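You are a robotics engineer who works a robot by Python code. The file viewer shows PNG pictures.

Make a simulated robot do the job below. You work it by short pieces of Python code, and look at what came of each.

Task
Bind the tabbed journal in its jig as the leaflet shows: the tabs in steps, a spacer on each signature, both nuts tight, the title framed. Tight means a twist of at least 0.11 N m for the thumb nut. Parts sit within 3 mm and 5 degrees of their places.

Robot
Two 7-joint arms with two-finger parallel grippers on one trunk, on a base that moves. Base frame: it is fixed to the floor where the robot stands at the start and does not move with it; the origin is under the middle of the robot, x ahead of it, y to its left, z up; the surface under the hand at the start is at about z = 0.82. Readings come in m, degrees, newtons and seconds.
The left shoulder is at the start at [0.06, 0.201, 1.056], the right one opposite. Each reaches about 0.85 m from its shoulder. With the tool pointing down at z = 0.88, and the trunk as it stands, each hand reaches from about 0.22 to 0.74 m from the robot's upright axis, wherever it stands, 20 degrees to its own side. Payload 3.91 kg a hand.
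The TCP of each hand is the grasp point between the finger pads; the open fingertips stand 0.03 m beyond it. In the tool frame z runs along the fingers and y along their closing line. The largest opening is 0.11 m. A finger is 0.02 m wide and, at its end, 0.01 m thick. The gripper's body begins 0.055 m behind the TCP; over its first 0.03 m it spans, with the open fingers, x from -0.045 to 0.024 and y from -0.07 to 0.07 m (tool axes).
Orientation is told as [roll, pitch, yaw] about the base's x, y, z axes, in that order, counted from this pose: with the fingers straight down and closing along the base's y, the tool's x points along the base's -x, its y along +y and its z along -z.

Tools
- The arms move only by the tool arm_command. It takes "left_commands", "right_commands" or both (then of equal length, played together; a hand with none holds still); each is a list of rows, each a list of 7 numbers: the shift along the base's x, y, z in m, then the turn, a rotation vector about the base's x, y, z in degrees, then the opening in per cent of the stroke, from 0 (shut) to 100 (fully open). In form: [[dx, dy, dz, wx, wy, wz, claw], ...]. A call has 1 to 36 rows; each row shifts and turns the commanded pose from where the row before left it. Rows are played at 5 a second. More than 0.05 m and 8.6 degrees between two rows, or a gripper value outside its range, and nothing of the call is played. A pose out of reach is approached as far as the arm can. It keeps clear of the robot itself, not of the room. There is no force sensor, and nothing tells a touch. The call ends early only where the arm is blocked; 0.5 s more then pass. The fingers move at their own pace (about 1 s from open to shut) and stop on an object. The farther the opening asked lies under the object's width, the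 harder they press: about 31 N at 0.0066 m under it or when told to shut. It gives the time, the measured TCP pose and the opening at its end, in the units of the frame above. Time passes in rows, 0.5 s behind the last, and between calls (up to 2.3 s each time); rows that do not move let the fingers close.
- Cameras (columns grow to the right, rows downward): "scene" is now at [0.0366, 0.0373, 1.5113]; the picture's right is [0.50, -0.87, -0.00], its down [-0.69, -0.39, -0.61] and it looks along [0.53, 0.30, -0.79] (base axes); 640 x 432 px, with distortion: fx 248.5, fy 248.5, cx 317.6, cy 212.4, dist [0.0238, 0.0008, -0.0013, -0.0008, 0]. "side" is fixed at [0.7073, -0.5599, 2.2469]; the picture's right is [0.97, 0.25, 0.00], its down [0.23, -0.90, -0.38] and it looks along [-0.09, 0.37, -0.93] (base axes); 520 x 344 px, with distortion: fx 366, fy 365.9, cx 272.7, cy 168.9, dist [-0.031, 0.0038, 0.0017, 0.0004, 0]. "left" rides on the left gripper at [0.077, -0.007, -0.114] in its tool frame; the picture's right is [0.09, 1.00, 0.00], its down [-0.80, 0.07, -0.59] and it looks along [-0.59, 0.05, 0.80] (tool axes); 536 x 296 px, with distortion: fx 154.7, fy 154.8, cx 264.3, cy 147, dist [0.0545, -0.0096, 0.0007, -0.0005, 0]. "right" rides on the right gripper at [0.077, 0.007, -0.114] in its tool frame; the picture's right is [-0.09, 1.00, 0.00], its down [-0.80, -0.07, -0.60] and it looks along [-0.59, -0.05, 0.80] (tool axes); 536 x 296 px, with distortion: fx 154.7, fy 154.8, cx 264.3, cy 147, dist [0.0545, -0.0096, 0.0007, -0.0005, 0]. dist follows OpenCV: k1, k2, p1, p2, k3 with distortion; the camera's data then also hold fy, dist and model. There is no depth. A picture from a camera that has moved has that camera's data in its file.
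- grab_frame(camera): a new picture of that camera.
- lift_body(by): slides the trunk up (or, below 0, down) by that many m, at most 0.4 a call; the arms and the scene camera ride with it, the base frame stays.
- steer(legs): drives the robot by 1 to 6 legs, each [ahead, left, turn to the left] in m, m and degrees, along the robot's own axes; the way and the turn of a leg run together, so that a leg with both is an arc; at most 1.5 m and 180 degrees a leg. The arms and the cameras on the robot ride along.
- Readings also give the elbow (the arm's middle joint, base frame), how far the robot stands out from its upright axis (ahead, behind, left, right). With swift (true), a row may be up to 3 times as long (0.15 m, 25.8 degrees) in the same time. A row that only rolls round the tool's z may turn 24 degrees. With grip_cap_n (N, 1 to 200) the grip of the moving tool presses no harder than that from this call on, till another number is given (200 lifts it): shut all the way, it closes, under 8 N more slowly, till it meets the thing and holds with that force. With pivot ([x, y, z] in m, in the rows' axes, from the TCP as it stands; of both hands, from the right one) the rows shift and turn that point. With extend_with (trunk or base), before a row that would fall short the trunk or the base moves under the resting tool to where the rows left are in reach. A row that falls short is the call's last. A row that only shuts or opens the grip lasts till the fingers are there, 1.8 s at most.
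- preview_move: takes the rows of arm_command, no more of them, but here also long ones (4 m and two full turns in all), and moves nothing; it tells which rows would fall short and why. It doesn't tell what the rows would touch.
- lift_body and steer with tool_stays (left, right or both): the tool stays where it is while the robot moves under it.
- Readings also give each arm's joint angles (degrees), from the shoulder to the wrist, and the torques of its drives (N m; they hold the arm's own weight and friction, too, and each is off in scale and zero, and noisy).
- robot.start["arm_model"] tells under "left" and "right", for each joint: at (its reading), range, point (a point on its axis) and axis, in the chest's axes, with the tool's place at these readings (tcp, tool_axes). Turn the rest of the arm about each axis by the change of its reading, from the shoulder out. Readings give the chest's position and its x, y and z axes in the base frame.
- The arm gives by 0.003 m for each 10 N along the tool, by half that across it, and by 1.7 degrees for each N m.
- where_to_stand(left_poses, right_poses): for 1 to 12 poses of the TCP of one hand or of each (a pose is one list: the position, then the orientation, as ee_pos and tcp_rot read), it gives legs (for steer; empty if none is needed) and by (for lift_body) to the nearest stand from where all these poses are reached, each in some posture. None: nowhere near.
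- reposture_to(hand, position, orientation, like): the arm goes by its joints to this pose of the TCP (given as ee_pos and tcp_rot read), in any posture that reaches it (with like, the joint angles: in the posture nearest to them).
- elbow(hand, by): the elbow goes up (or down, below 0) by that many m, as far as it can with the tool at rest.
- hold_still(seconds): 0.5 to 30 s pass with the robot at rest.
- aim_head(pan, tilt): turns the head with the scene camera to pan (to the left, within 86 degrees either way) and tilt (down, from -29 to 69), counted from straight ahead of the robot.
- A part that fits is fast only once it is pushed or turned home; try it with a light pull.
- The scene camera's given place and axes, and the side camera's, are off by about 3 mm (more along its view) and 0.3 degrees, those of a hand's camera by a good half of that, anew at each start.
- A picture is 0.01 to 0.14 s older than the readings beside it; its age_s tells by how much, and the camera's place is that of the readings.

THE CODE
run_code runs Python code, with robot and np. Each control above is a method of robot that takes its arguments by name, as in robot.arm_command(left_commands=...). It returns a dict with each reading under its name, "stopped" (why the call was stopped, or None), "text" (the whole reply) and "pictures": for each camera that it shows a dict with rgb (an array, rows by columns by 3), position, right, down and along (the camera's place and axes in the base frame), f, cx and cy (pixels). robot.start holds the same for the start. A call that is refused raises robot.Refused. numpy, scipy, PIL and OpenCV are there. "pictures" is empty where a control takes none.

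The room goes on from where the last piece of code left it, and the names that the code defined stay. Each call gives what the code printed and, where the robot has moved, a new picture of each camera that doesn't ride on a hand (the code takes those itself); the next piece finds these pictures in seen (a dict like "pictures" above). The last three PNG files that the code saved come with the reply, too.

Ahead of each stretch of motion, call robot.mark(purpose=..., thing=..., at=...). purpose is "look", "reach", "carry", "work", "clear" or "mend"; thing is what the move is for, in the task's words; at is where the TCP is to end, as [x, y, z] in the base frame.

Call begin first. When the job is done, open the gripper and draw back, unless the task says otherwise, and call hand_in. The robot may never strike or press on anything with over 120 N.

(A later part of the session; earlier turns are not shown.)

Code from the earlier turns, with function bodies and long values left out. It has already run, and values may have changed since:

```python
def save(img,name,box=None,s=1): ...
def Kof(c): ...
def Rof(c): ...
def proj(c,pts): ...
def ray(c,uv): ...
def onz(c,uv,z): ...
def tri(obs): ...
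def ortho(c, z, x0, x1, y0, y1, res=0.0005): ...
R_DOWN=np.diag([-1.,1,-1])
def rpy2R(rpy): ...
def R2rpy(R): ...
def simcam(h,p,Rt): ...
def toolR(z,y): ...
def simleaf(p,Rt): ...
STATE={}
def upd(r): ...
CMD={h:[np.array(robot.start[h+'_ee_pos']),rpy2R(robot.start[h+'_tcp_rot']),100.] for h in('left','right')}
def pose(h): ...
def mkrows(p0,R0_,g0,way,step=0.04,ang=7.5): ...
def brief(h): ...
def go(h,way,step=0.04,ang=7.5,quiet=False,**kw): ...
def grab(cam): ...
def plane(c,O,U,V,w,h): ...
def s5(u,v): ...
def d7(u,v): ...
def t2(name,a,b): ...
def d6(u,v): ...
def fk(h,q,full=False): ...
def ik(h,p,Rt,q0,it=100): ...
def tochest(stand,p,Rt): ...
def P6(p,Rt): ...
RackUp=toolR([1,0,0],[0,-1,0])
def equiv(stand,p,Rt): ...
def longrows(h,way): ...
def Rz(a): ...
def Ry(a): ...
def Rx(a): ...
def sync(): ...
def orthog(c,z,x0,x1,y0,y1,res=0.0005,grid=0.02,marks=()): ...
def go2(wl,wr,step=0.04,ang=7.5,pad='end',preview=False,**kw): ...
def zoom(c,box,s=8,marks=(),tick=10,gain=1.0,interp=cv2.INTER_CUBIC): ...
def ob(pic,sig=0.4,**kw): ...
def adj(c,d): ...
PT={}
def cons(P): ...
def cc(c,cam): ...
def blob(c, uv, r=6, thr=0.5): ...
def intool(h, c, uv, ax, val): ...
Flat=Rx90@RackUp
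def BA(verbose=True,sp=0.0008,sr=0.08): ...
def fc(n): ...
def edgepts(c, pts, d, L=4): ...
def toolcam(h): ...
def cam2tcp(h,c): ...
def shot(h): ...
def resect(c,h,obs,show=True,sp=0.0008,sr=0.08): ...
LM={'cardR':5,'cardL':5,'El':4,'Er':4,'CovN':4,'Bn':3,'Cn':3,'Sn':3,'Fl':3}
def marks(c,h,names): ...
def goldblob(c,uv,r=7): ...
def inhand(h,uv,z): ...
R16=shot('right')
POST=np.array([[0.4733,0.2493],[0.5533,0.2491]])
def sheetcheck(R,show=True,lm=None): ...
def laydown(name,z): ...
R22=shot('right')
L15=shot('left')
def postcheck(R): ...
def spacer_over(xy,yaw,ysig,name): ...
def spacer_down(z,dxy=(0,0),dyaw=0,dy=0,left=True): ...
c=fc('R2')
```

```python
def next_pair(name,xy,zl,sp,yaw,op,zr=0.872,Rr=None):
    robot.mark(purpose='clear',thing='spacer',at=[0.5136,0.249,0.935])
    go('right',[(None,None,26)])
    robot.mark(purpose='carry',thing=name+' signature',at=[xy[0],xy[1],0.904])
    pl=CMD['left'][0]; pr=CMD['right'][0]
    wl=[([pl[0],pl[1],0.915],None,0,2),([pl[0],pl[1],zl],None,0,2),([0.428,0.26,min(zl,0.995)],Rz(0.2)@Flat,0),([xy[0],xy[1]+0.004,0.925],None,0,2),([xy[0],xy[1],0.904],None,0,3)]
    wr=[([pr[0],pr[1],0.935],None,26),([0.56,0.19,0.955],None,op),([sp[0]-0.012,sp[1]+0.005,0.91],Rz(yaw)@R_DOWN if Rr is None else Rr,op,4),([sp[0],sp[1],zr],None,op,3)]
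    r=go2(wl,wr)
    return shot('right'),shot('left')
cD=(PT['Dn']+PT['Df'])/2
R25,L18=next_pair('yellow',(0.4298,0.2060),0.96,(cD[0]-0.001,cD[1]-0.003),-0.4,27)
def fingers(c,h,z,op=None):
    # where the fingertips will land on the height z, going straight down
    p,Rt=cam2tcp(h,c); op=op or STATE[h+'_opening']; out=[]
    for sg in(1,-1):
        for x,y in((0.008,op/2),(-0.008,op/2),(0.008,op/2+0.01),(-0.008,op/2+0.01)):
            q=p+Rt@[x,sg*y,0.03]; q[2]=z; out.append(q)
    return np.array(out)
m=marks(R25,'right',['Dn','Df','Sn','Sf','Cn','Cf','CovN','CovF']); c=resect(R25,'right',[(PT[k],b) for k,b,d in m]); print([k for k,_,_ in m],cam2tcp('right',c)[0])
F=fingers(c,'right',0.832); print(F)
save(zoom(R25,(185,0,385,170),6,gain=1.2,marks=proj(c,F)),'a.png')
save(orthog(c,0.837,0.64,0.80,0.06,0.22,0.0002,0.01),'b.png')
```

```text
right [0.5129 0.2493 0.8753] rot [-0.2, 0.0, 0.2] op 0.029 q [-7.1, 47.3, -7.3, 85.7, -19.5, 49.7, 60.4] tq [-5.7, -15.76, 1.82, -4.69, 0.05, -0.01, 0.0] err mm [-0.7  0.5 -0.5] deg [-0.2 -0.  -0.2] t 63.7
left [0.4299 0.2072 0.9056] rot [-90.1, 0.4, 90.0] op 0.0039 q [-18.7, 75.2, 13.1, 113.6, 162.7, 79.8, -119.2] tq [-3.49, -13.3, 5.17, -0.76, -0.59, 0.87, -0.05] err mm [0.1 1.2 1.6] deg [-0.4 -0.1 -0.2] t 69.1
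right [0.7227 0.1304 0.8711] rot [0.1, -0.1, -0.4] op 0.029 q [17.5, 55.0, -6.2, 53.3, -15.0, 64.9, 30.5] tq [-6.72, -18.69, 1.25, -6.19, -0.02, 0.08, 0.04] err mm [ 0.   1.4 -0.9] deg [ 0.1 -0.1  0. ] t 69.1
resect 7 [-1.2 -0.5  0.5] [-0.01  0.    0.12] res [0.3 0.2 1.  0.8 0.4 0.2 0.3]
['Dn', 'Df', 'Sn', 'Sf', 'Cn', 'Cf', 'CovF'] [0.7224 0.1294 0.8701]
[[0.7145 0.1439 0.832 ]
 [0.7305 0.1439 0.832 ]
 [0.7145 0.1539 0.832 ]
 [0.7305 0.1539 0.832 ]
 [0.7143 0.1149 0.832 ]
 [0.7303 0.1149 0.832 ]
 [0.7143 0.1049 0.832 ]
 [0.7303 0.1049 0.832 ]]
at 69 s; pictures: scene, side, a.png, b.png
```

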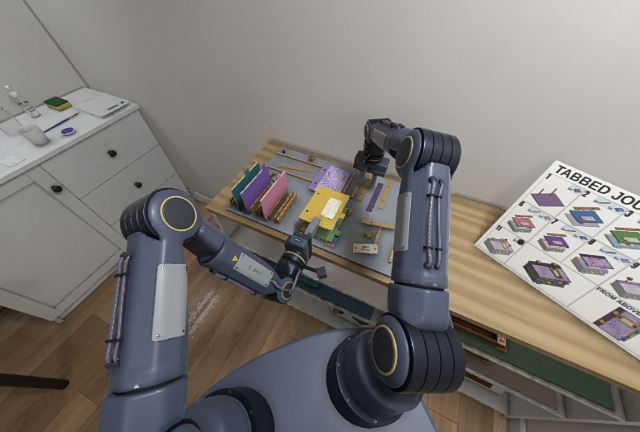

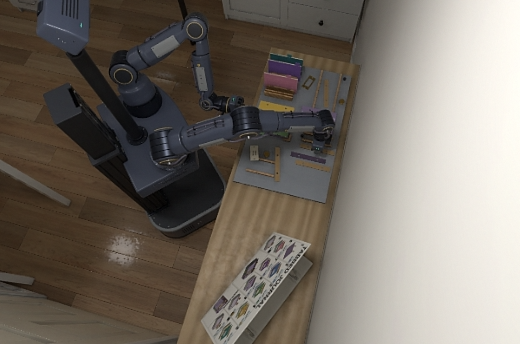

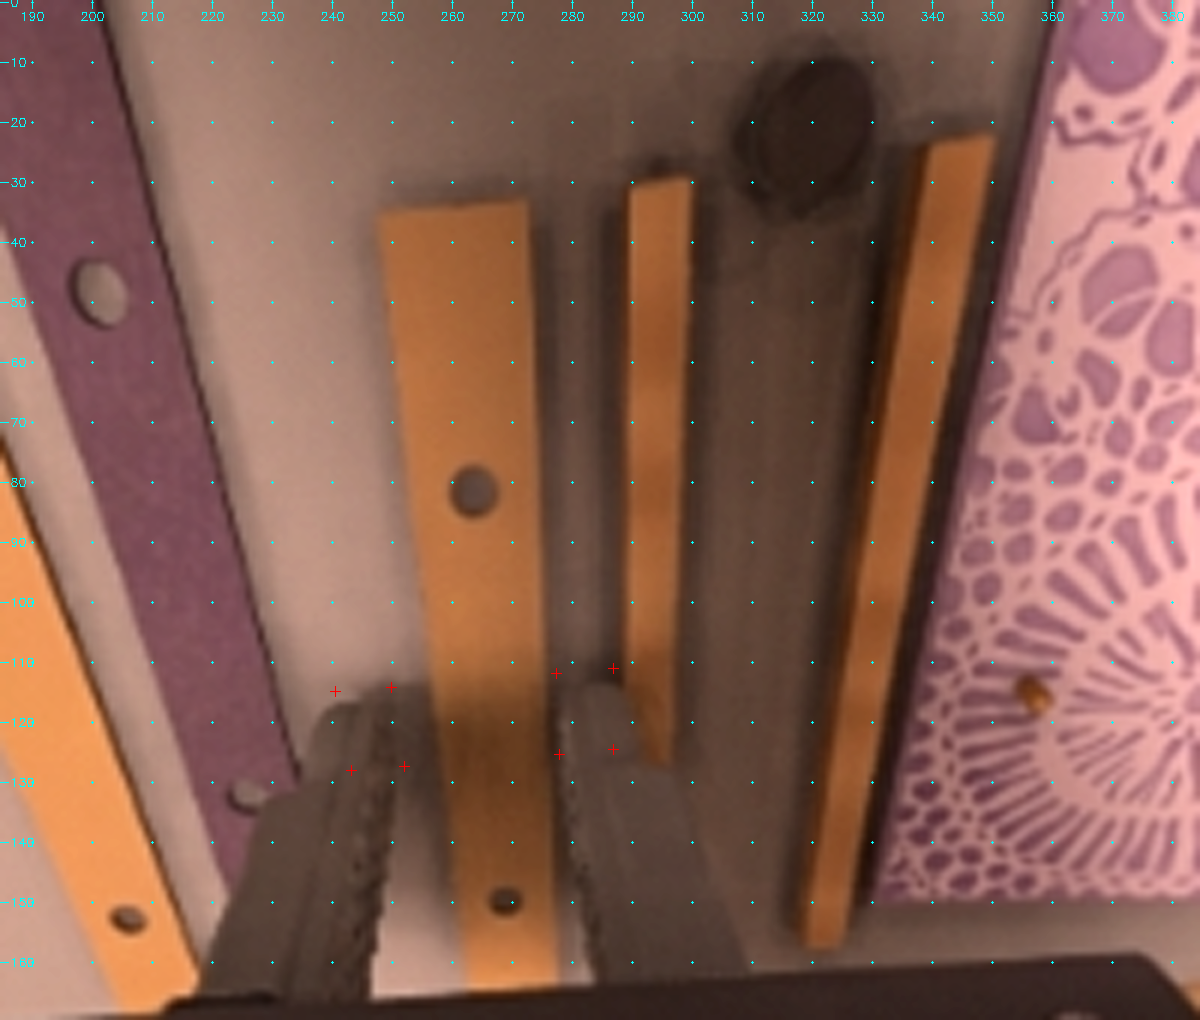

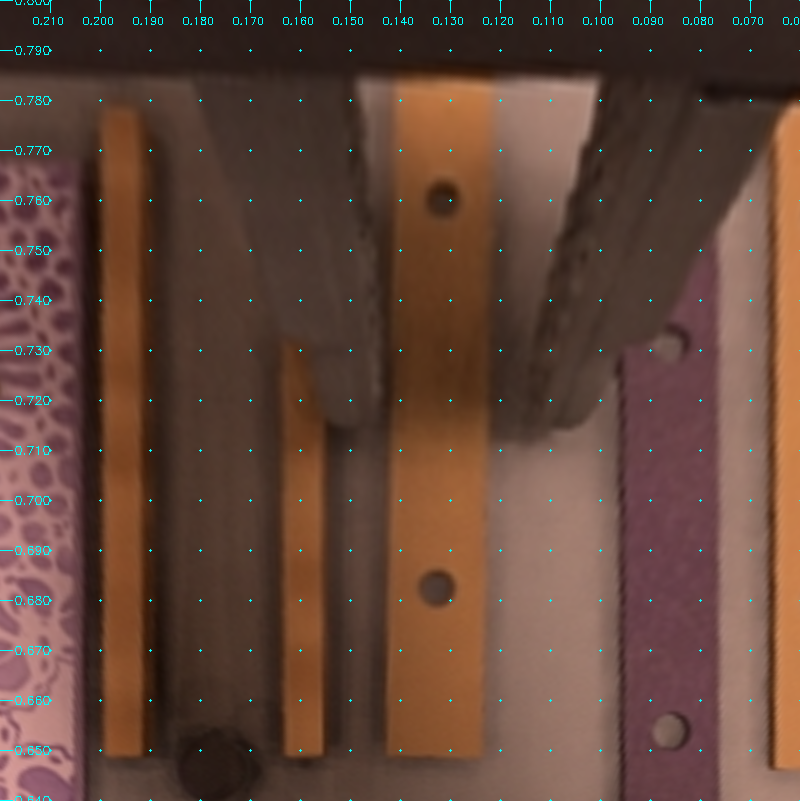

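```python
def fetch_spacer(xy,z=0.8582):
    robot.mark(purpose='reach',thing='spacer',at=[float(xy[0]),float(xy[1]),z])
    go('right',[([xy[0],xy[1],z],None,None,3),(None,None,0)])
    R=shot('right')
    print(blob(R,(259.8,84.3),7),blob(R,(266.7,155.3),5))
    if not 0.0165<STATE['right_opening']<0.021: print('GRIP?'); save(R,'b.png',s=2.5); return R,None
    robot.mark(purpose='carry',thing='spacer',at=[0.55,0.215,0.965])
    go('right',[([xy[0],xy[1],0.885],None,0,2),([xy[0]-0.03,xy[1]+0.01,0.965],R_DOWN,0),([0.55,0.215,0.965],None,0,5)])
    return R,shot('right')
R26,R27=fetch_spacer(CMD['right'][0][:2]+[0.001,0])
POST=np.array([[0.4735,0.2488],[0.5535,0.2486]])
c,H=sheetcheck(R27)
```

```text
right [0.7246 0.1298 0.8581] rot [0.0, -0.2, -0.4] op 0.0188 q [18.0, 56.4, -6.3, 52.7, -15.0, 64.0, 30.3] tq [-5.93, -16.67, 1.49, -4.83, 0.23, -0.13, 0.0] err mm [ 0.9  0.8 -0.1] deg [-0.  -0.2 -0. ] t 70.7
(array([259.7619,  84.371 ]), np.float64(9.255308052602638)) (array([266.587 , 155.2941]), np.float64(5.499039842323395))
right [0.5516 0.2157 0.9651] rot [0.1, 0.0, -0.2] op 0.0188 q [-4.2, 37.0, -5.7, 81.4, -18.7, 62.8, 54.0] tq [-5.15, -14.03, 2.18, -6.18, 0.08, 0.1, -0.03] err mm [1.6 0.7 0.1] deg [ 0.1 -0.  -0.2] t 73.3
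resect 8 [-0.6 -0.7  0.1] [-0.03  0.03 -0.  ] res [0.1 0.  0.3 0.1 0.1 0.2 0.4 0.1]
['cardR', 'cardL', 'El', 'Er', 'CovN', 'Cn', 'Sn', 'Fl']
holes px [(array([295.5621,  25.2077]), np.float64(10.16759447851206)), (array([293.2467, 112.698 ]), np.float64(6.32183316757343))] 
holes [[0.4741 0.2495 0.9069]
 [0.5536 0.2495 0.9069]] 0.07947690359893363 
posts-holes mm [[-0.64 -0.69]
 [-0.11 -0.93]]
at 73 s; pictures: scene, side, a.png
```

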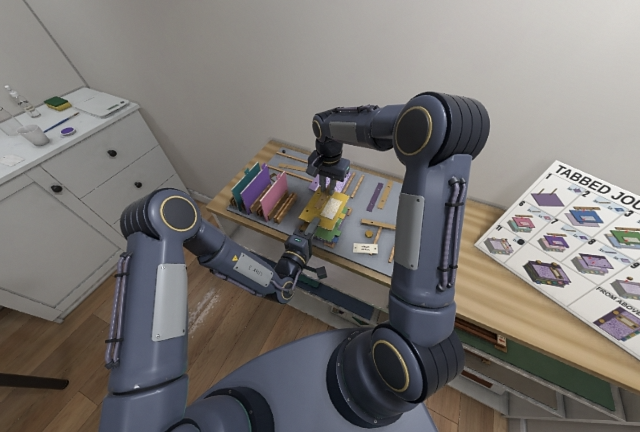

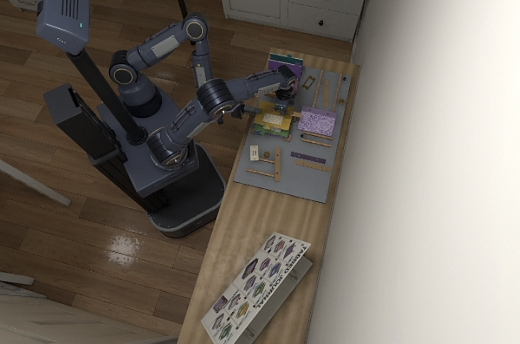

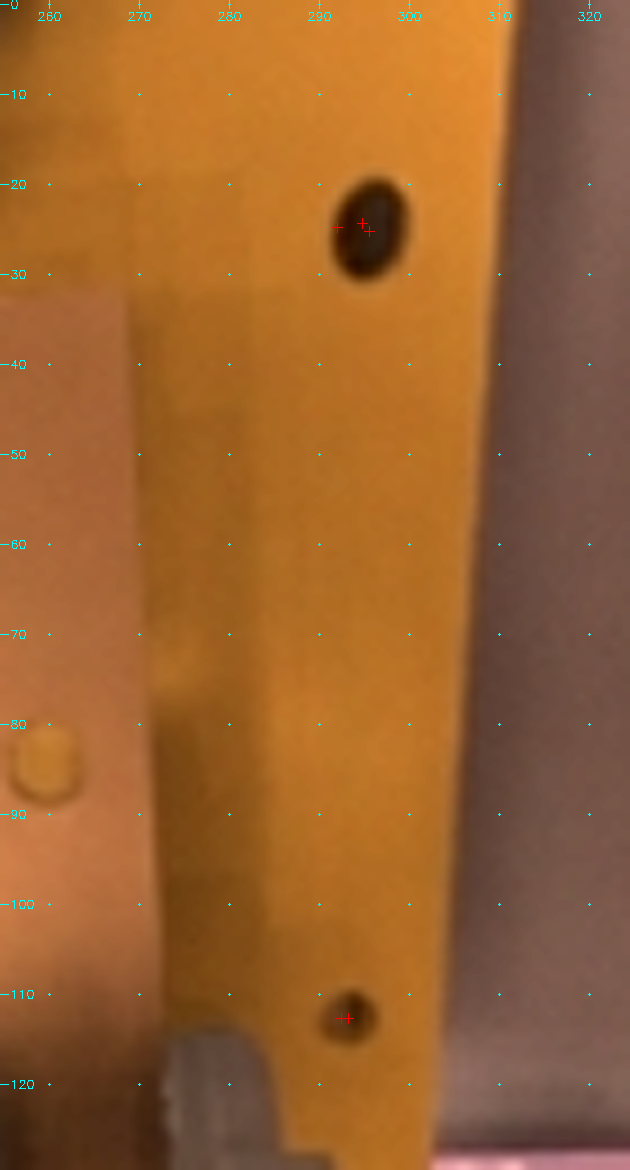

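```python
def on_stubs(name,dxy,dyaw=0,z=0.891):
    p=CMD['left'][0]+[dxy[0],dxy[1],0]
    robot.mark(purpose='carry',thing=name+' signature',at=[float(p[0]),float(p[1]),z])
    go('left',[([p[0],p[1],0.900],Rz(dyaw)@CMD['left'][1],0,1),([p[0],p[1],z],None,0,2)])
    R=shot('right')
    save(np.hstack([zoom(R,(284,16,302,34),30,tick=2,gain=1.8),zoom(R,(282,100,300,118),30,tick=2,gain=1.8)]),'a.png')
    return R
R28=on_stubs('yellow',(0.0001,-0.0009),-0.1)
```

```text
left [0.4293 0.2055 0.8913] rot [-90.1, 0.4, 90.0] op 0.0039 q [-18.6, 77.5, 12.5, 112.3, 161.9, 80.9, -119.1] tq [-3.92, -13.28, 4.96, -0.81, -0.61, 0.96, -0.06] err mm [-0.6  0.4  0.3] deg [-0.4 -0.1 -0.1] t 74.4
at 74 s; pictures: scene, side, a.png
```

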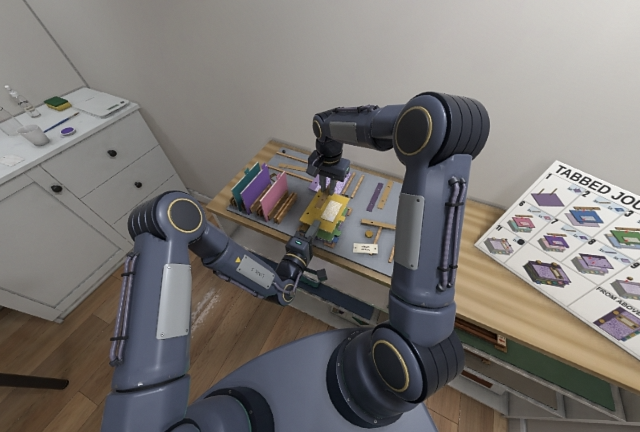

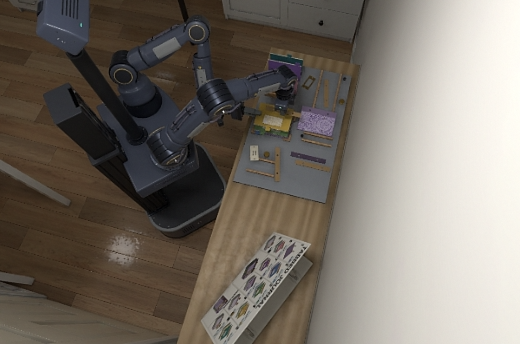

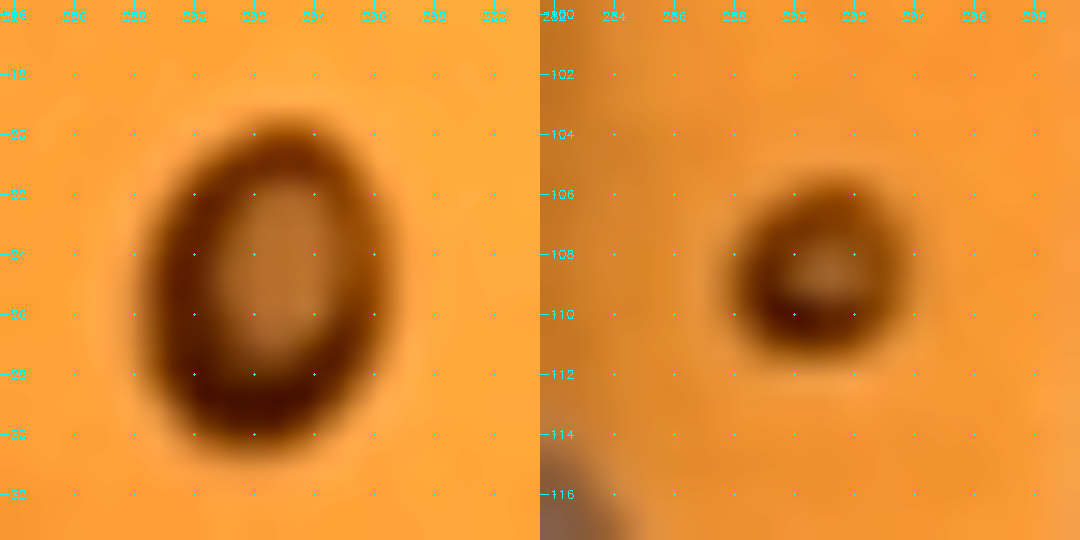

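```python
def slide(name,z,dxy=(0,0)):
    p=CMD['left'][0]+[dxy[0],dxy[1],0]
    robot.mark(purpose='carry',thing=name+' signature',at=[float(p[0]),float(p[1]),z])
    if z<0.878:
        go('left',[([p[0],p[1],0.882],None,0,2)])
        if STATE['left_joint torques'][5]<0.4: print('RESISTANCE'); return False
    else: CMD['left'][0]=CMD['left'][0]
    ok=laydown(name,z)
    R=shot('right');L=shot('left')
    save(np.hstack([zoom(R,(170,0,330,170),5,gain=1.3),zoom(L,(225,0,345,170),5,gain=1.2)]),'a.png')
    return R,L
R29,L19=slide('yellow',0.862)
c=postcheck(R29)
```

```text
left [0.4299 0.2062 0.8874] rot [-91.2, -0.5, 90.3] op 0.0038 q [-18.7, 78.9, 11.8, 111.3, 161.0, 82.4, -119.5] tq [-2.85, -9.24, 2.17, 0.64, 0.56, -0.76, 0.2] err mm [0.  1.1 5.4] deg [ 0.5  -1.2   0.19] t 75.2
RESISTANCE
Traceback (most recent call last):
  File "code46", line 13, in <module>
    R29,L19=slide('yellow',0.862)
    ^^^^^^^
TypeError: cannot unpack non-iterable bool object
at 75 s; pictures: scene, side
```

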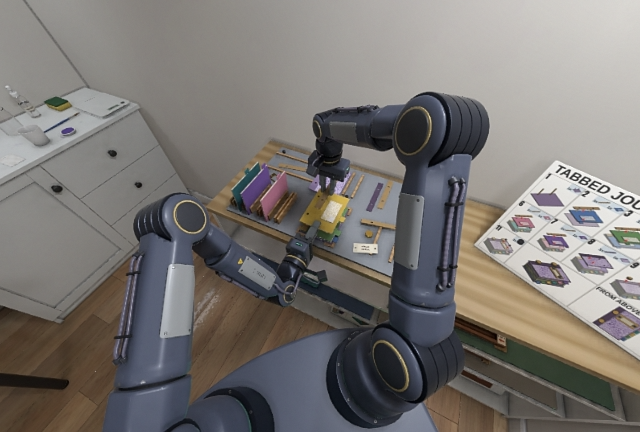

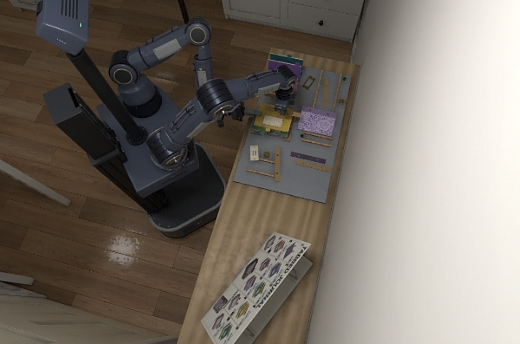

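```python
R29=shot('right');L19=shot('left')
save(np.vstack([np.hstack([zoom(R,(284,16,302,34),24,tick=2,gain=g),zoom(R,(282,100,300,118),24,tick=2,gain=g)]) for R,g in((R28,1.3),(R29,1.3))]),'a.png')
```

```text
at 75 s; pictures: a.png
```

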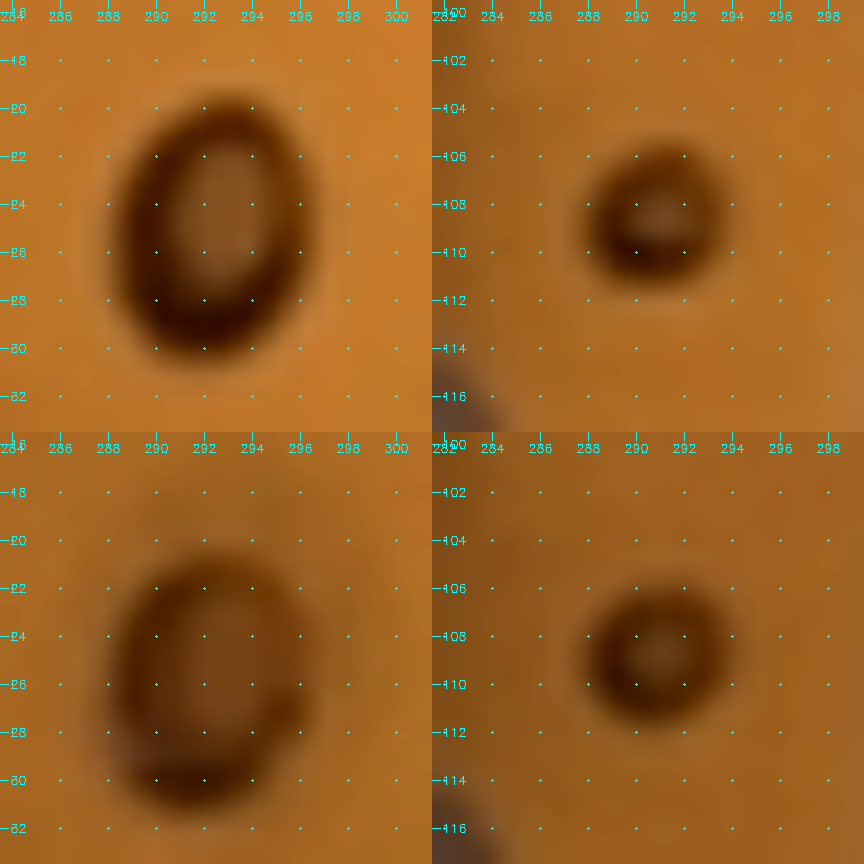

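```python
robot.mark(purpose='mend',thing='yellow signature',at=[0.4285,0.2052,0.885])
r=go('left',[([0.4284,0.2052,0.8855],None,0,3)])
R30=shot('right')
save(np.hstack([zoom(R30,(284,16,302,34),24,tick=2,gain=1.3),zoom(R30,(282,100,300,118),24,tick=2,gain=1.3)]),'a.png')
```

```text
left [0.4282 0.2061 0.8869] rot [-90.1, 0.1, 90.1] op 0.0036 q [-18.5, 78.1, 12.1, 112.2, 161.5, 81.5, -119.0] tq [-3.15, -13.42, 5.21, 0.01, -0.41, 0.73, 0.0] err mm [-0.2  0.9  1.4] deg [-0.1 -0.1  0. ] t 76.1
at 76 s; pictures: scene, side, a.png
```

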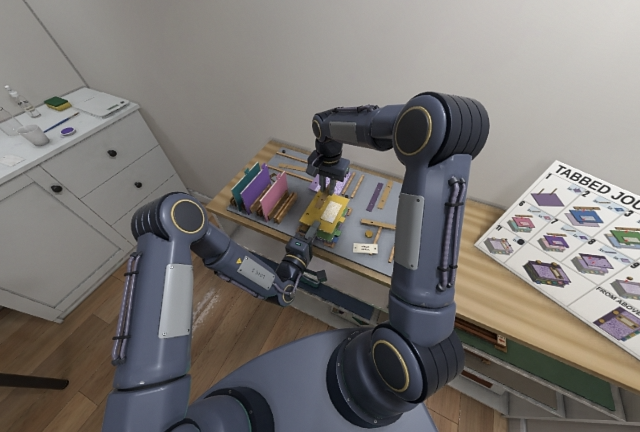

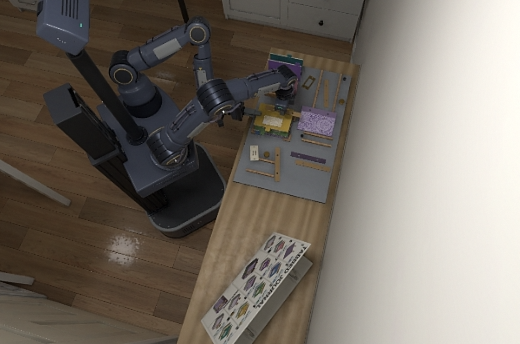

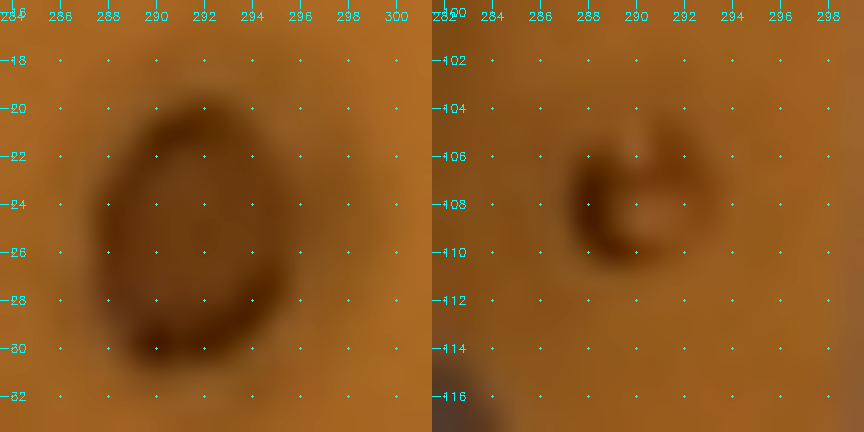

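```python
CMD_x=0.4289
R31,L20=slide('yellow',0.862,(0.0005,0))
c=postcheck(R31)
```

```text
left [0.429  0.2054 0.8828] rot [-90.0, 0.3, 90.1] op 0.0036 q [-18.5, 78.7, 12.0, 111.8, 161.4, 81.6, -119.0] tq [-3.73, -12.84, 5.26, -0.59, -0.65, 0.92, -0.04] err mm [0.1 0.2 0.8] deg [-0.3 -0.  -0. ] t 76.8
left [0.4285 0.205  0.8623] rot [-90.0, 0.3, 90.1] op 0.0036 q [-18.1, 82.1, 10.8, 109.6, 159.9, 82.9, -118.6] tq [-3.8, -14.0, 5.41, -0.23, -0.55, 0.81, -0.06] err mm [-0.4 -0.2  0.3] deg [-0.3 -0.  -0. ] t 77.8
left [0.3838 0.2067 0.8654] rot [-90.3, 0.3, 90.1] op 0.013 q [-16.5, 81.4, 9.0, 117.7, 157.8, 90.1, -120.2] tq [-3.26, -12.78, 4.38, 0.98, -0.45, 0.71, -0.03] err mm [-1.2  1.5  1.4] deg [-0.3 -0.3  0. ] t 80.3
resect 8 [-0.2 -1.5  0.5] [-0.05 -0.01  0.04] res [0.1 0.1 0.3 0.1 0.1 0.3 0.4 0.2]
near post (array([292.4765,  26.1677]), np.float64(10.783747574590116)) [[0.4739 0.2496 0.89  ]]
tcp [0.5496 0.2157 0.9636] [ 0.0535  0.098  -0.0948] cmd [0.55  0.215 0.965]
(array([259.7343,  83.9383]), np.float64(7.889693696937596)) (array([267.3244, 154.563 ]), np.float64(3.690066337566296)) [[ 0.0401 -0.0001  0.0263]
 [-0.0394  0.0002  0.0263]]
at 80 s; pictures: scene, side, a.png, b.png
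```

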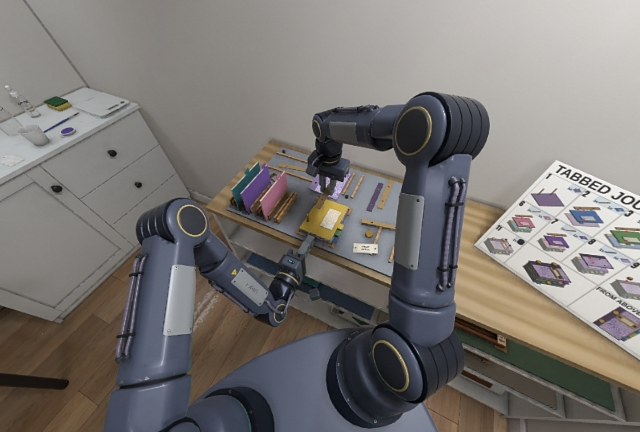

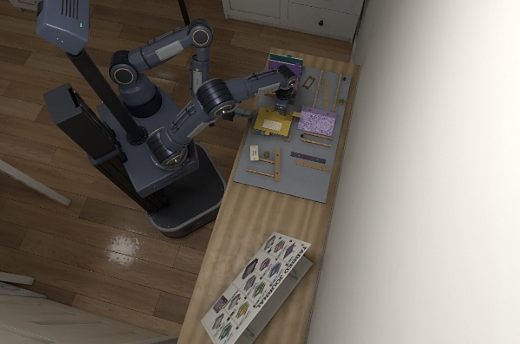

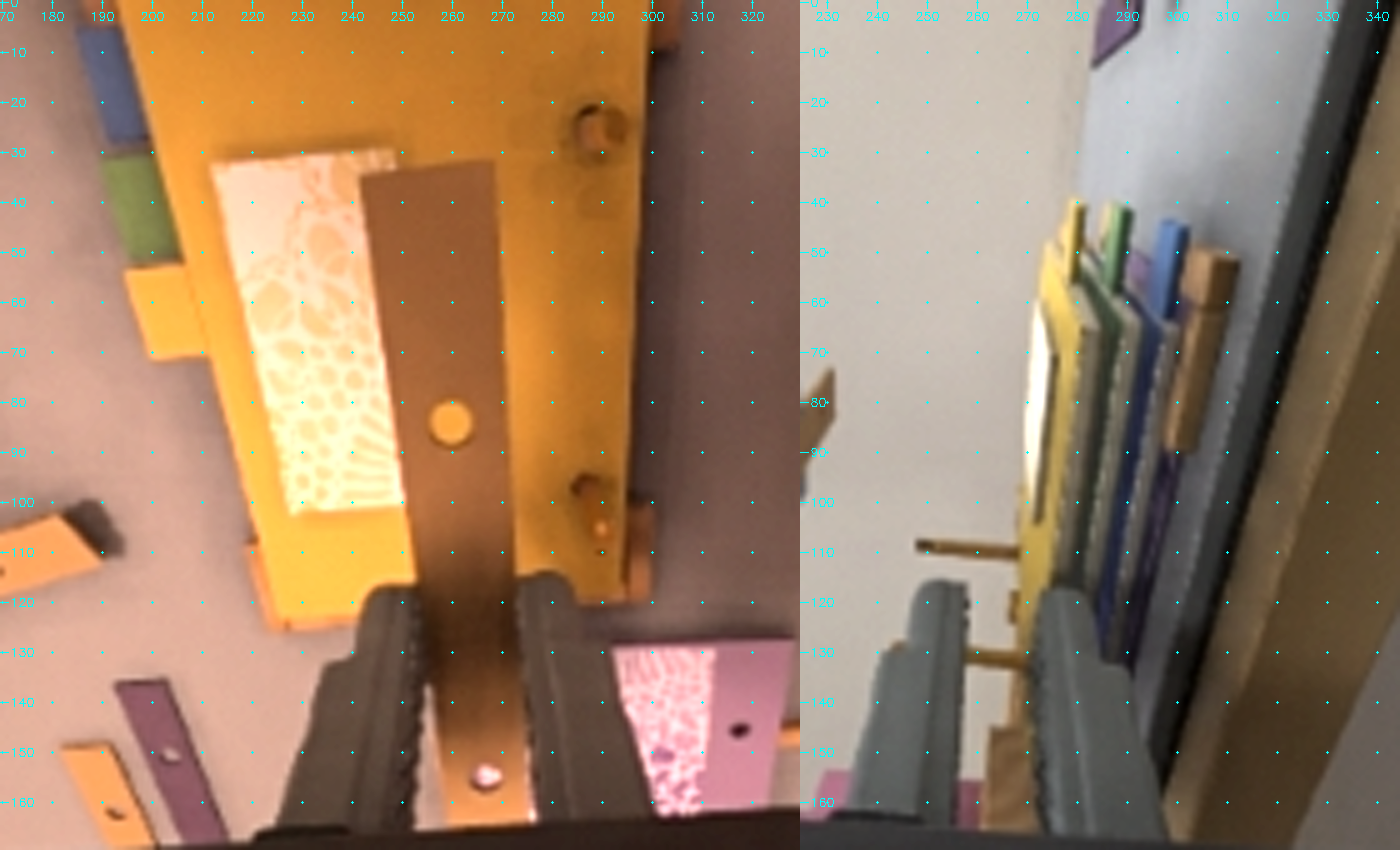

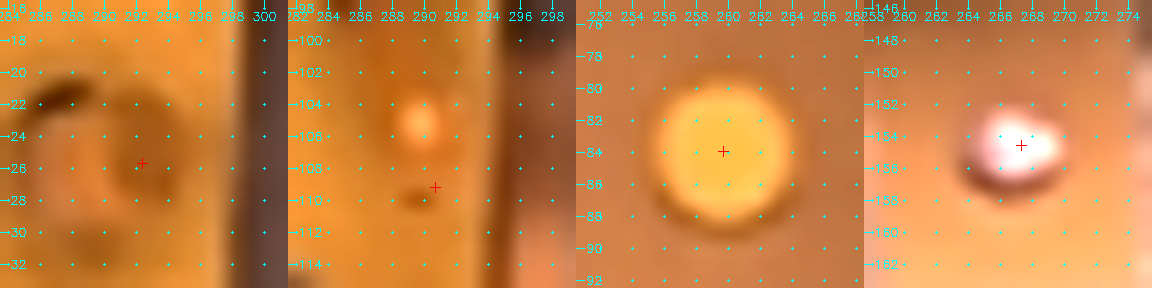

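```python
R32,L21=spacer_over((0.5134,0.2486),0.4,0.4912,'teal')
```

```text
left [0.4143 0.4914 0.8845] rot [66.8, 89.8, -113.1] op 0.0219 q [19.7, 70.0, 18.0, 88.6, 113.9, 50.6, -1.5] tq [-4.57, -14.51, 6.88, -1.7, 0.01, 0.9, -0.08] err mm [-0.7  0.2  1. ] deg [-0.18  0.08  0.1 ] t 85.2
right [0.5133 0.2508 0.9237] rot [-0.1, 0.0, 0.3] op 0.0188 q [-8.3, 42.2, -6.0, 84.5, -19.3, 56.3, 60.1] tq [-5.49, -15.12, 1.99, -5.11, 0.07, 0.07, -0.03] err mm [-0.1  2.2  0.7] deg [-0.1 -0.  -0.1] t 85.2
at 85 s; pictures: scene, side, a.png
```

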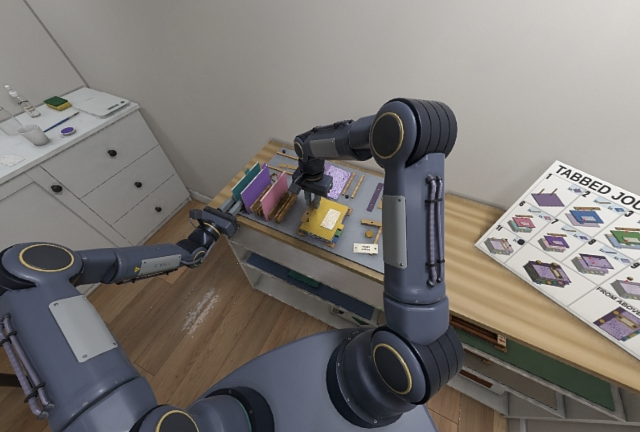

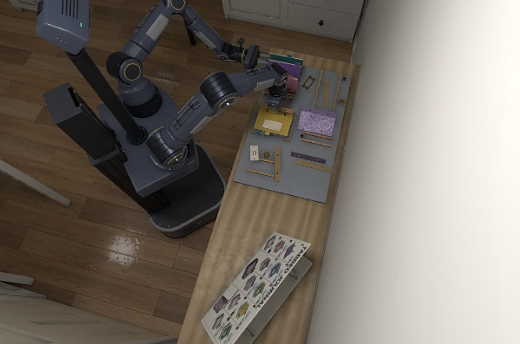

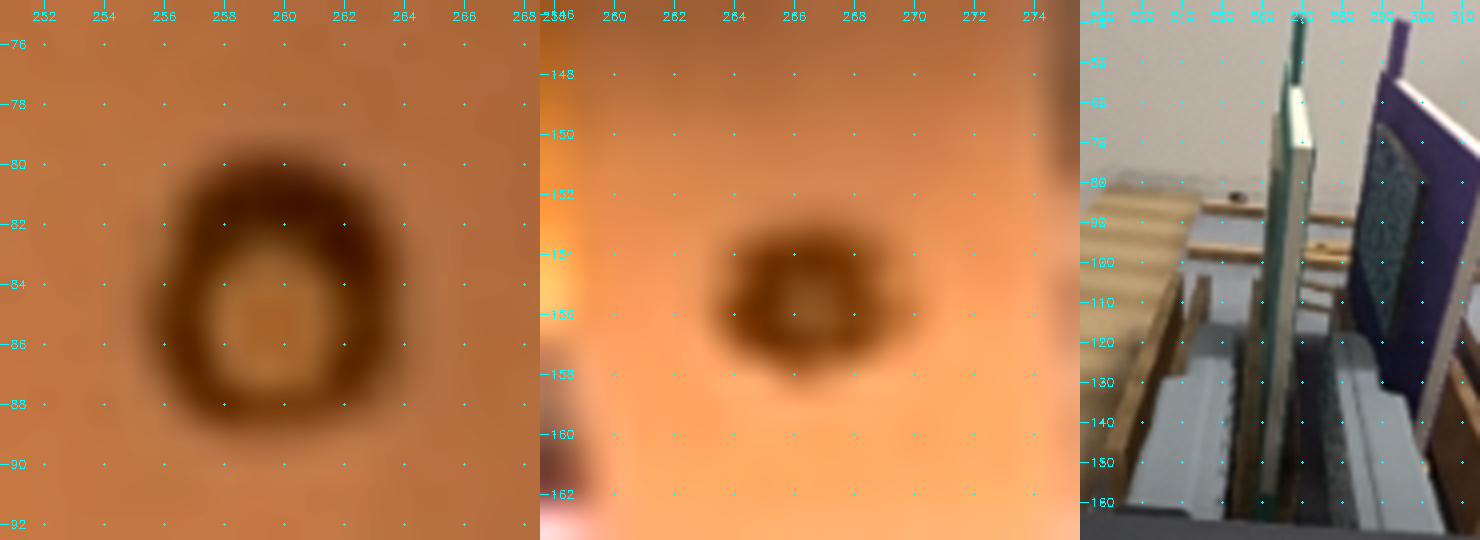

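```python
def spacer_down(z,dxy=(0,0),dyaw=0,dy=0,left=True):
    p=CMD['right'][0]+[dxy[0],dxy[1],0]
    wr=[([p[0],p[1],0.922],Rz(dyaw)@CMD['right'][1],0,1),([p[0],p[1],0.913],None,0,3)]
    if left: r=go2([(CMD['left'][0]+[0,dy,0],None,0),(None,None,0,3)],wr)
    else: r=go('right',wr)
    tq=STATE['right_joint torques']
    if tq[1]>-13.2 or abs(tq[5])>0.25 or STATE['right_ee_pos'][2]>0.9152: print('RESISTANCE?')
    elif z<0.912: r=go('right',[([p[0],p[1],z],None,0,max(1,int(round((0.913-z)/0.009))))])
    R=shot('right');L=shot('left')
    save(np.hstack([zoom(R,(225,10,315,170),6,gain=1.5),zoom(L,(225,10,315,170),6,gain=1.2)]),'a.png')
    return R,L
R33,L22=spacer_down(0.8838,(0.0007,0))
```

```text
left [0.4145 0.4916 0.8846] rot [43.0, 89.8, -136.7] op 0.0039 q [19.7, 70.0, 18.0, 88.6, 114.1, 50.5, -1.7] tq [-5.16, -14.34, 7.18, -0.38, -0.25, 0.82, -0.04] err mm [-0.5  0.4  1.1] deg [-0.14  0.15  0.3 ] t 86.4
right [0.5133 0.2503 0.9117] rot [-0.1, 0.0, 0.3] op 0.0188 q [-7.9, 43.2, -6.1, 84.7, -19.4, 55.0, 60.1] tq [-6.13, -14.82, 1.96, -5.69, 0.0, -0.05, 0.07] err mm [-0.8  1.7 -1.3] deg [-0.1 -0.  -0.1] t 86.4
right [0.5133 0.2496 0.8838] rot [-0.2, 0.0, 0.2] op 0.0188 q [-7.1, 46.1, -6.7, 85.5, -19.8, 51.2, 60.4] tq [-6.17, -14.98, 1.75, -5.3, 0.06, 0.0, -0.03] err mm [-0.8  1.   0. ] deg [-0.2 -0.  -0.2] t 87.4
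at 87 s; pictures: scene, side, a.png
```

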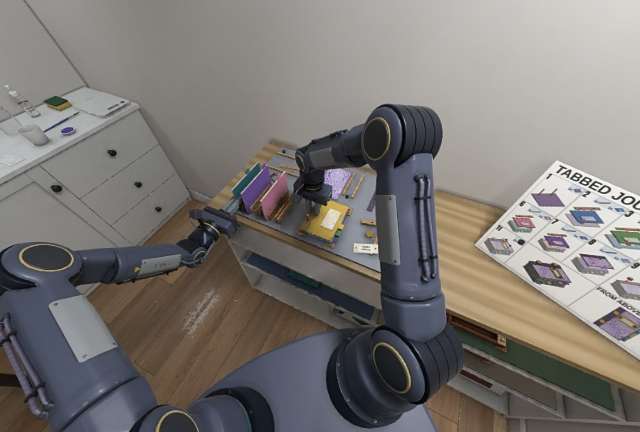

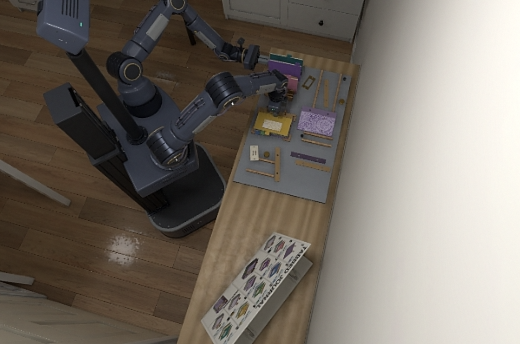

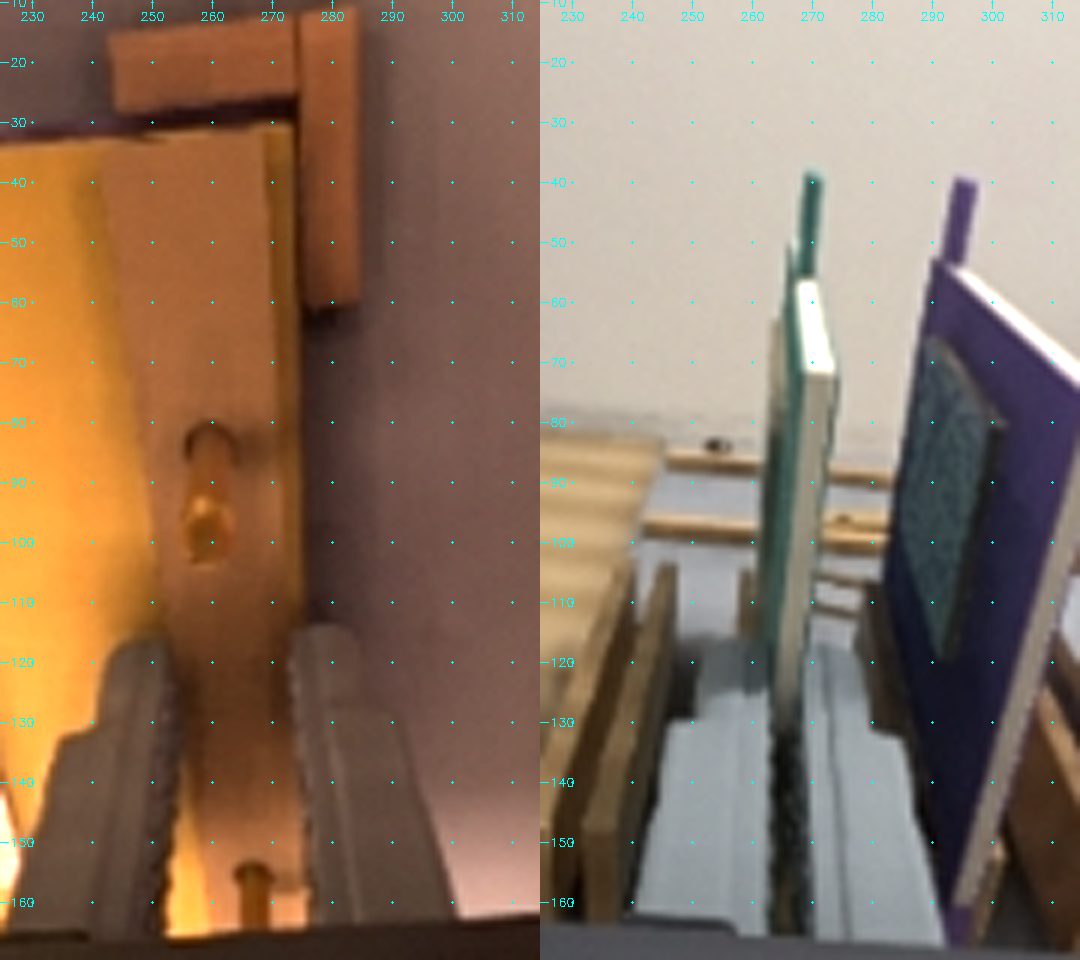

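```python
cC=(PT['Cn']+PT['Cf'])/2
R34,L23=next_pair('teal',(0.4293,0.2062),1.02,(cC[0]-0.0005,0.0493),-0.1,27,zr=0.868)
m=marks(R34,'right',['Sn','Sf','Cn','Cf']); c=resect(R34,'right',[(PT[k],b) for k,b,d in m]); print([k for k,_,_ in m],cam2tcp('right',c)[0])
F=fingers(c,'right',0.832); print(F)
save(zoom(R34,(215,0,345,170),6,gain=1.2,marks=proj(c,F)),'a.png')
save(orthog(c,0.832,0.66,0.78,0.01,0.11,0.00015,0.01),'b.png')
```

```text
right [0.5133 0.2498 0.8837] rot [-0.2, -0.1, 0.3] op 0.0287 q [-7.1, 46.1, -6.7, 85.5, -19.8, 51.1, 60.3] tq [-5.35, -14.51, 1.56, -4.45, 0.06, 0.32, -0.02] err mm [-0.8  1.2 -0.1] deg [-0.2 -0.1 -0.1] t 88.2
left [0.4288 0.207  0.9059] rot [-90.0, 0.3, 90.1] op 0.0039 q [-19.0, 74.9, 12.9, 113.8, 163.0, 79.8, -119.0] tq [-3.66, -13.08, 5.18, -0.79, -0.57, 0.87, -0.06] err mm [-0.5  0.8  1.9] deg [-0.3 -0.  -0.1] t 94.2
right [0.7195 0.05   0.8675] rot [0.2, -0.1, -0.1] op 0.029 q [24.4, 47.8, -6.2, 63.9, -15.1, 59.4, 24.0] tq [-5.92, -17.91, 1.33, -5.95, 0.05, 0.03, 0.06] err mm [-0.9  0.7 -0.5] deg [ 0.2 -0.1  0. ] t 94.2
resect 3 [-0.9 -0.6  0.1] [-0.01  0.02  0.01] res [0.2 0.3 0.1]
['Sn', 'Cn', 'Cf'] [0.7196 0.0493 0.8669]
[[0.7116 0.0639 0.832 ]
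 [0.7276 0.0638 0.832 ]
 [0.7116 0.0739 0.832 ]
 [0.7276 0.0738 0.832 ]
 [0.7115 0.0349 0.832 ]
 [0.7275 0.0348 0.832 ]
 [0.7115 0.0249 0.832 ]
 [0.7275 0.0248 0.832 ]]
at 94 s; pictures: scene, side, a.png, b.png
```

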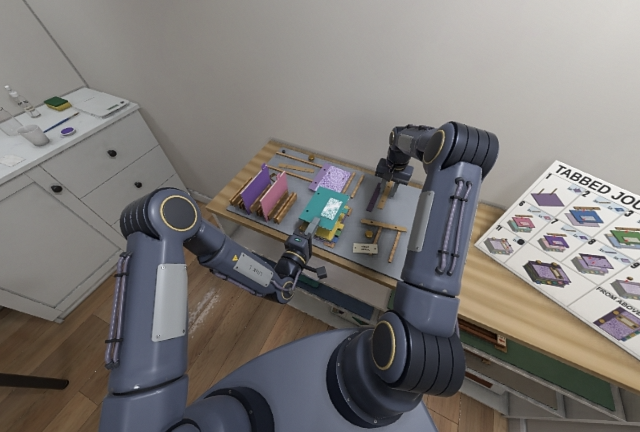

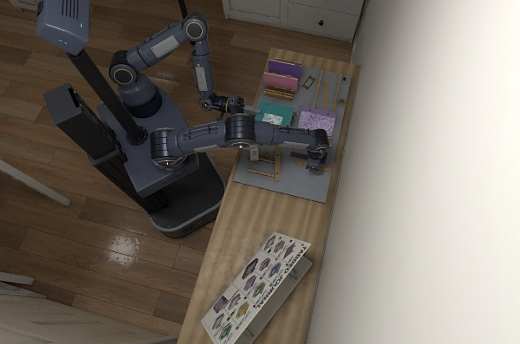

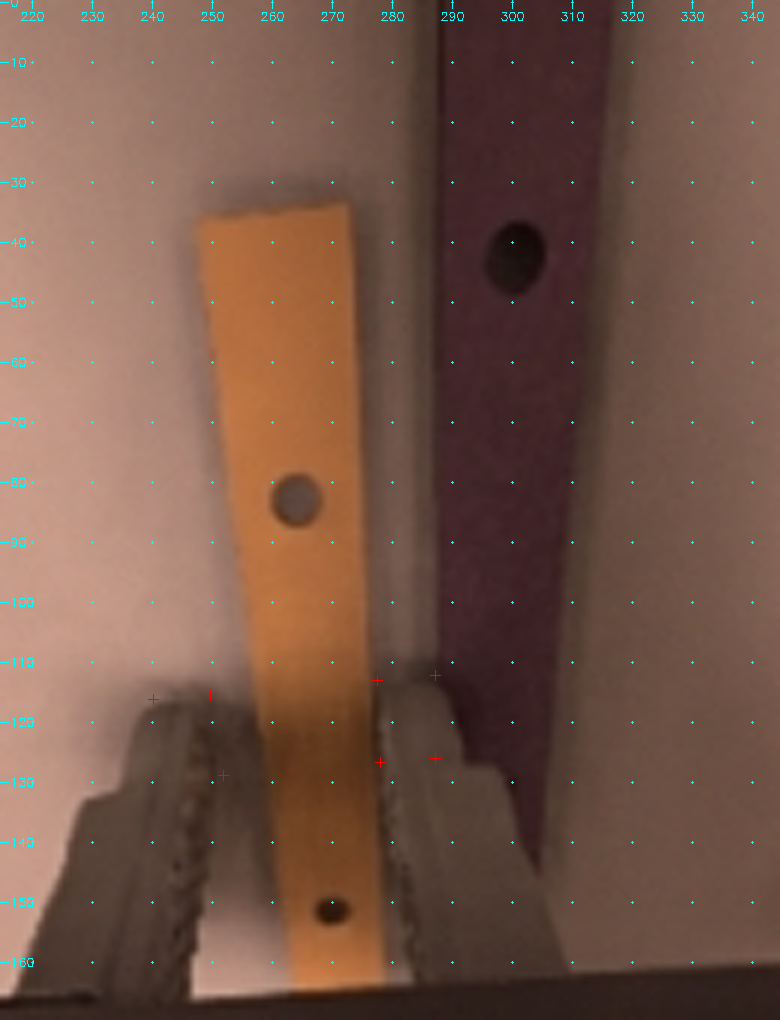

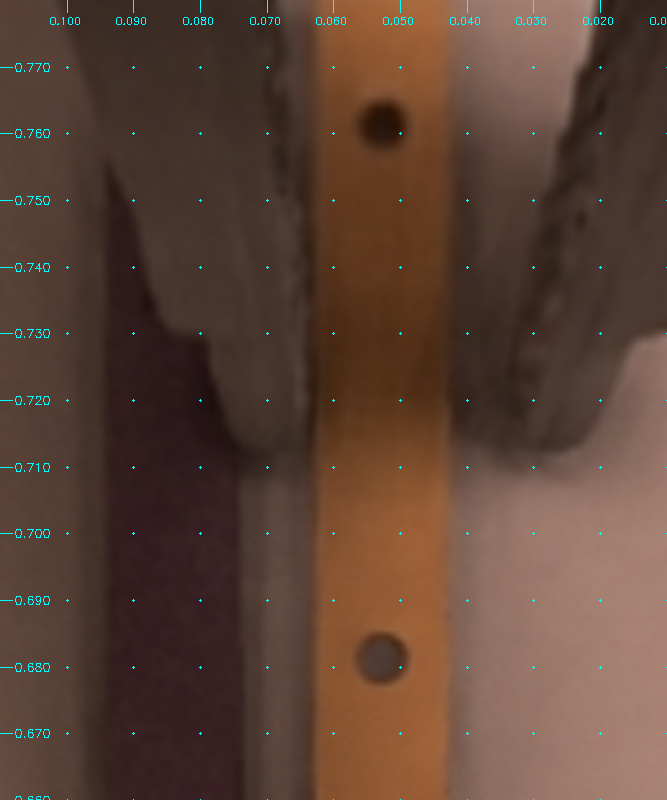

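```python
R35,R36=fetch_spacer(CMD['right'][0][:2]+[0.0008,-0.0002])
del LM['Cn']
POST=np.array([[0.4733,0.2487],[0.5533,0.2485]])
if R36 is not None: c,H=sheetcheck(R36)
```

```text
right [0.7212 0.0496 0.8595] rot [0.1, -0.1, -0.1] op 0.0186 q [24.7, 49.0, -6.3, 63.4, -15.1, 58.7, 23.9] tq [-5.84, -16.96, 1.4, -4.56, 0.16, -0.09, 0.04] err mm [-0.   0.5  1.3] deg [ 0.1 -0.1  0. ] t 95.8
(array([259.6384,  85.145 ]), np.float64(9.308653209366764)) (array([266.6532, 155.9424]), np.float64(5.489383926458917))
right [0.5482 0.2159 0.9661] rot [0.1, -0.1, -0.1] op 0.0185 q [-3.9, 37.0, -4.8, 81.6, -19.5, 62.8, 54.7] tq [-5.21, -14.9, 2.3, -6.0, 0.09, 0.13, -0.02] err mm [-1.8  0.9  1.1] deg [ 0.1 -0.1 -0.1] t 98.5
resect 6 [-1.1 -0.6  0.8] [-0.    0.02  0.02] res [0.2 0.1 0.4 0.1 0.4 0.4]
['cardR', 'cardL', 'El', 'Er', 'CovN', 'Sn']
holes px [(array([294.2798,  25.931 ]), np.float64(10.30236201847559)), (array([291.9395, 113.46  ]), np.float64(6.81972221926707))] 
holes [[0.4729 0.2486 0.9074]
 [0.553  0.2484 0.9074]] 0.08010340572897465 
posts-holes mm [[0.39 0.09]
 [0.29 0.14]]
at 98 s; pictures: scene, side, a.png
```

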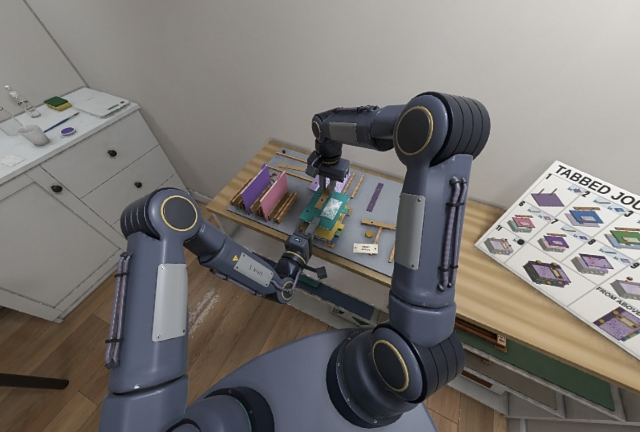

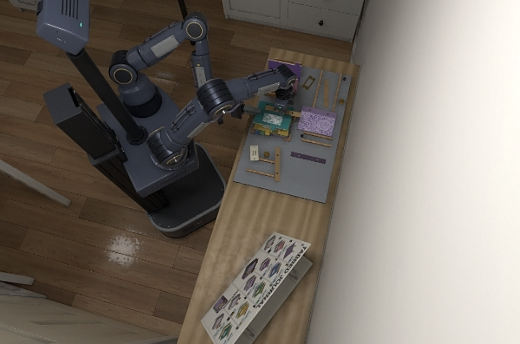

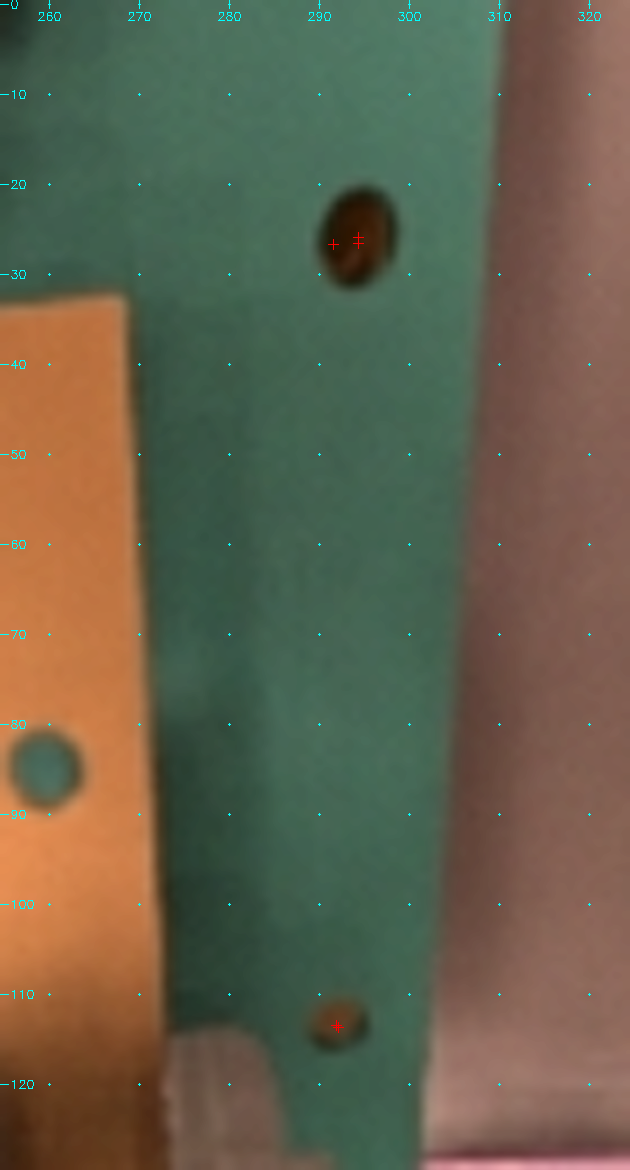

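```python
R37=on_stubs('teal',(0.0002,0.0))
```

```text
left [0.4282 0.2066 0.8935] rot [-90.0, 0.3, 90.1] op 0.0039 q [-18.8, 77.0, 12.1, 112.6, 162.0, 80.7, -118.7] tq [-4.06, -12.65, 5.55, -0.84, -0.51, 0.85, -0.08] err mm [-1.3  0.4  2.5] deg [-0.3 -0.  -0.1] t 99.4
at 99 s; pictures: scene, side, a.png
```

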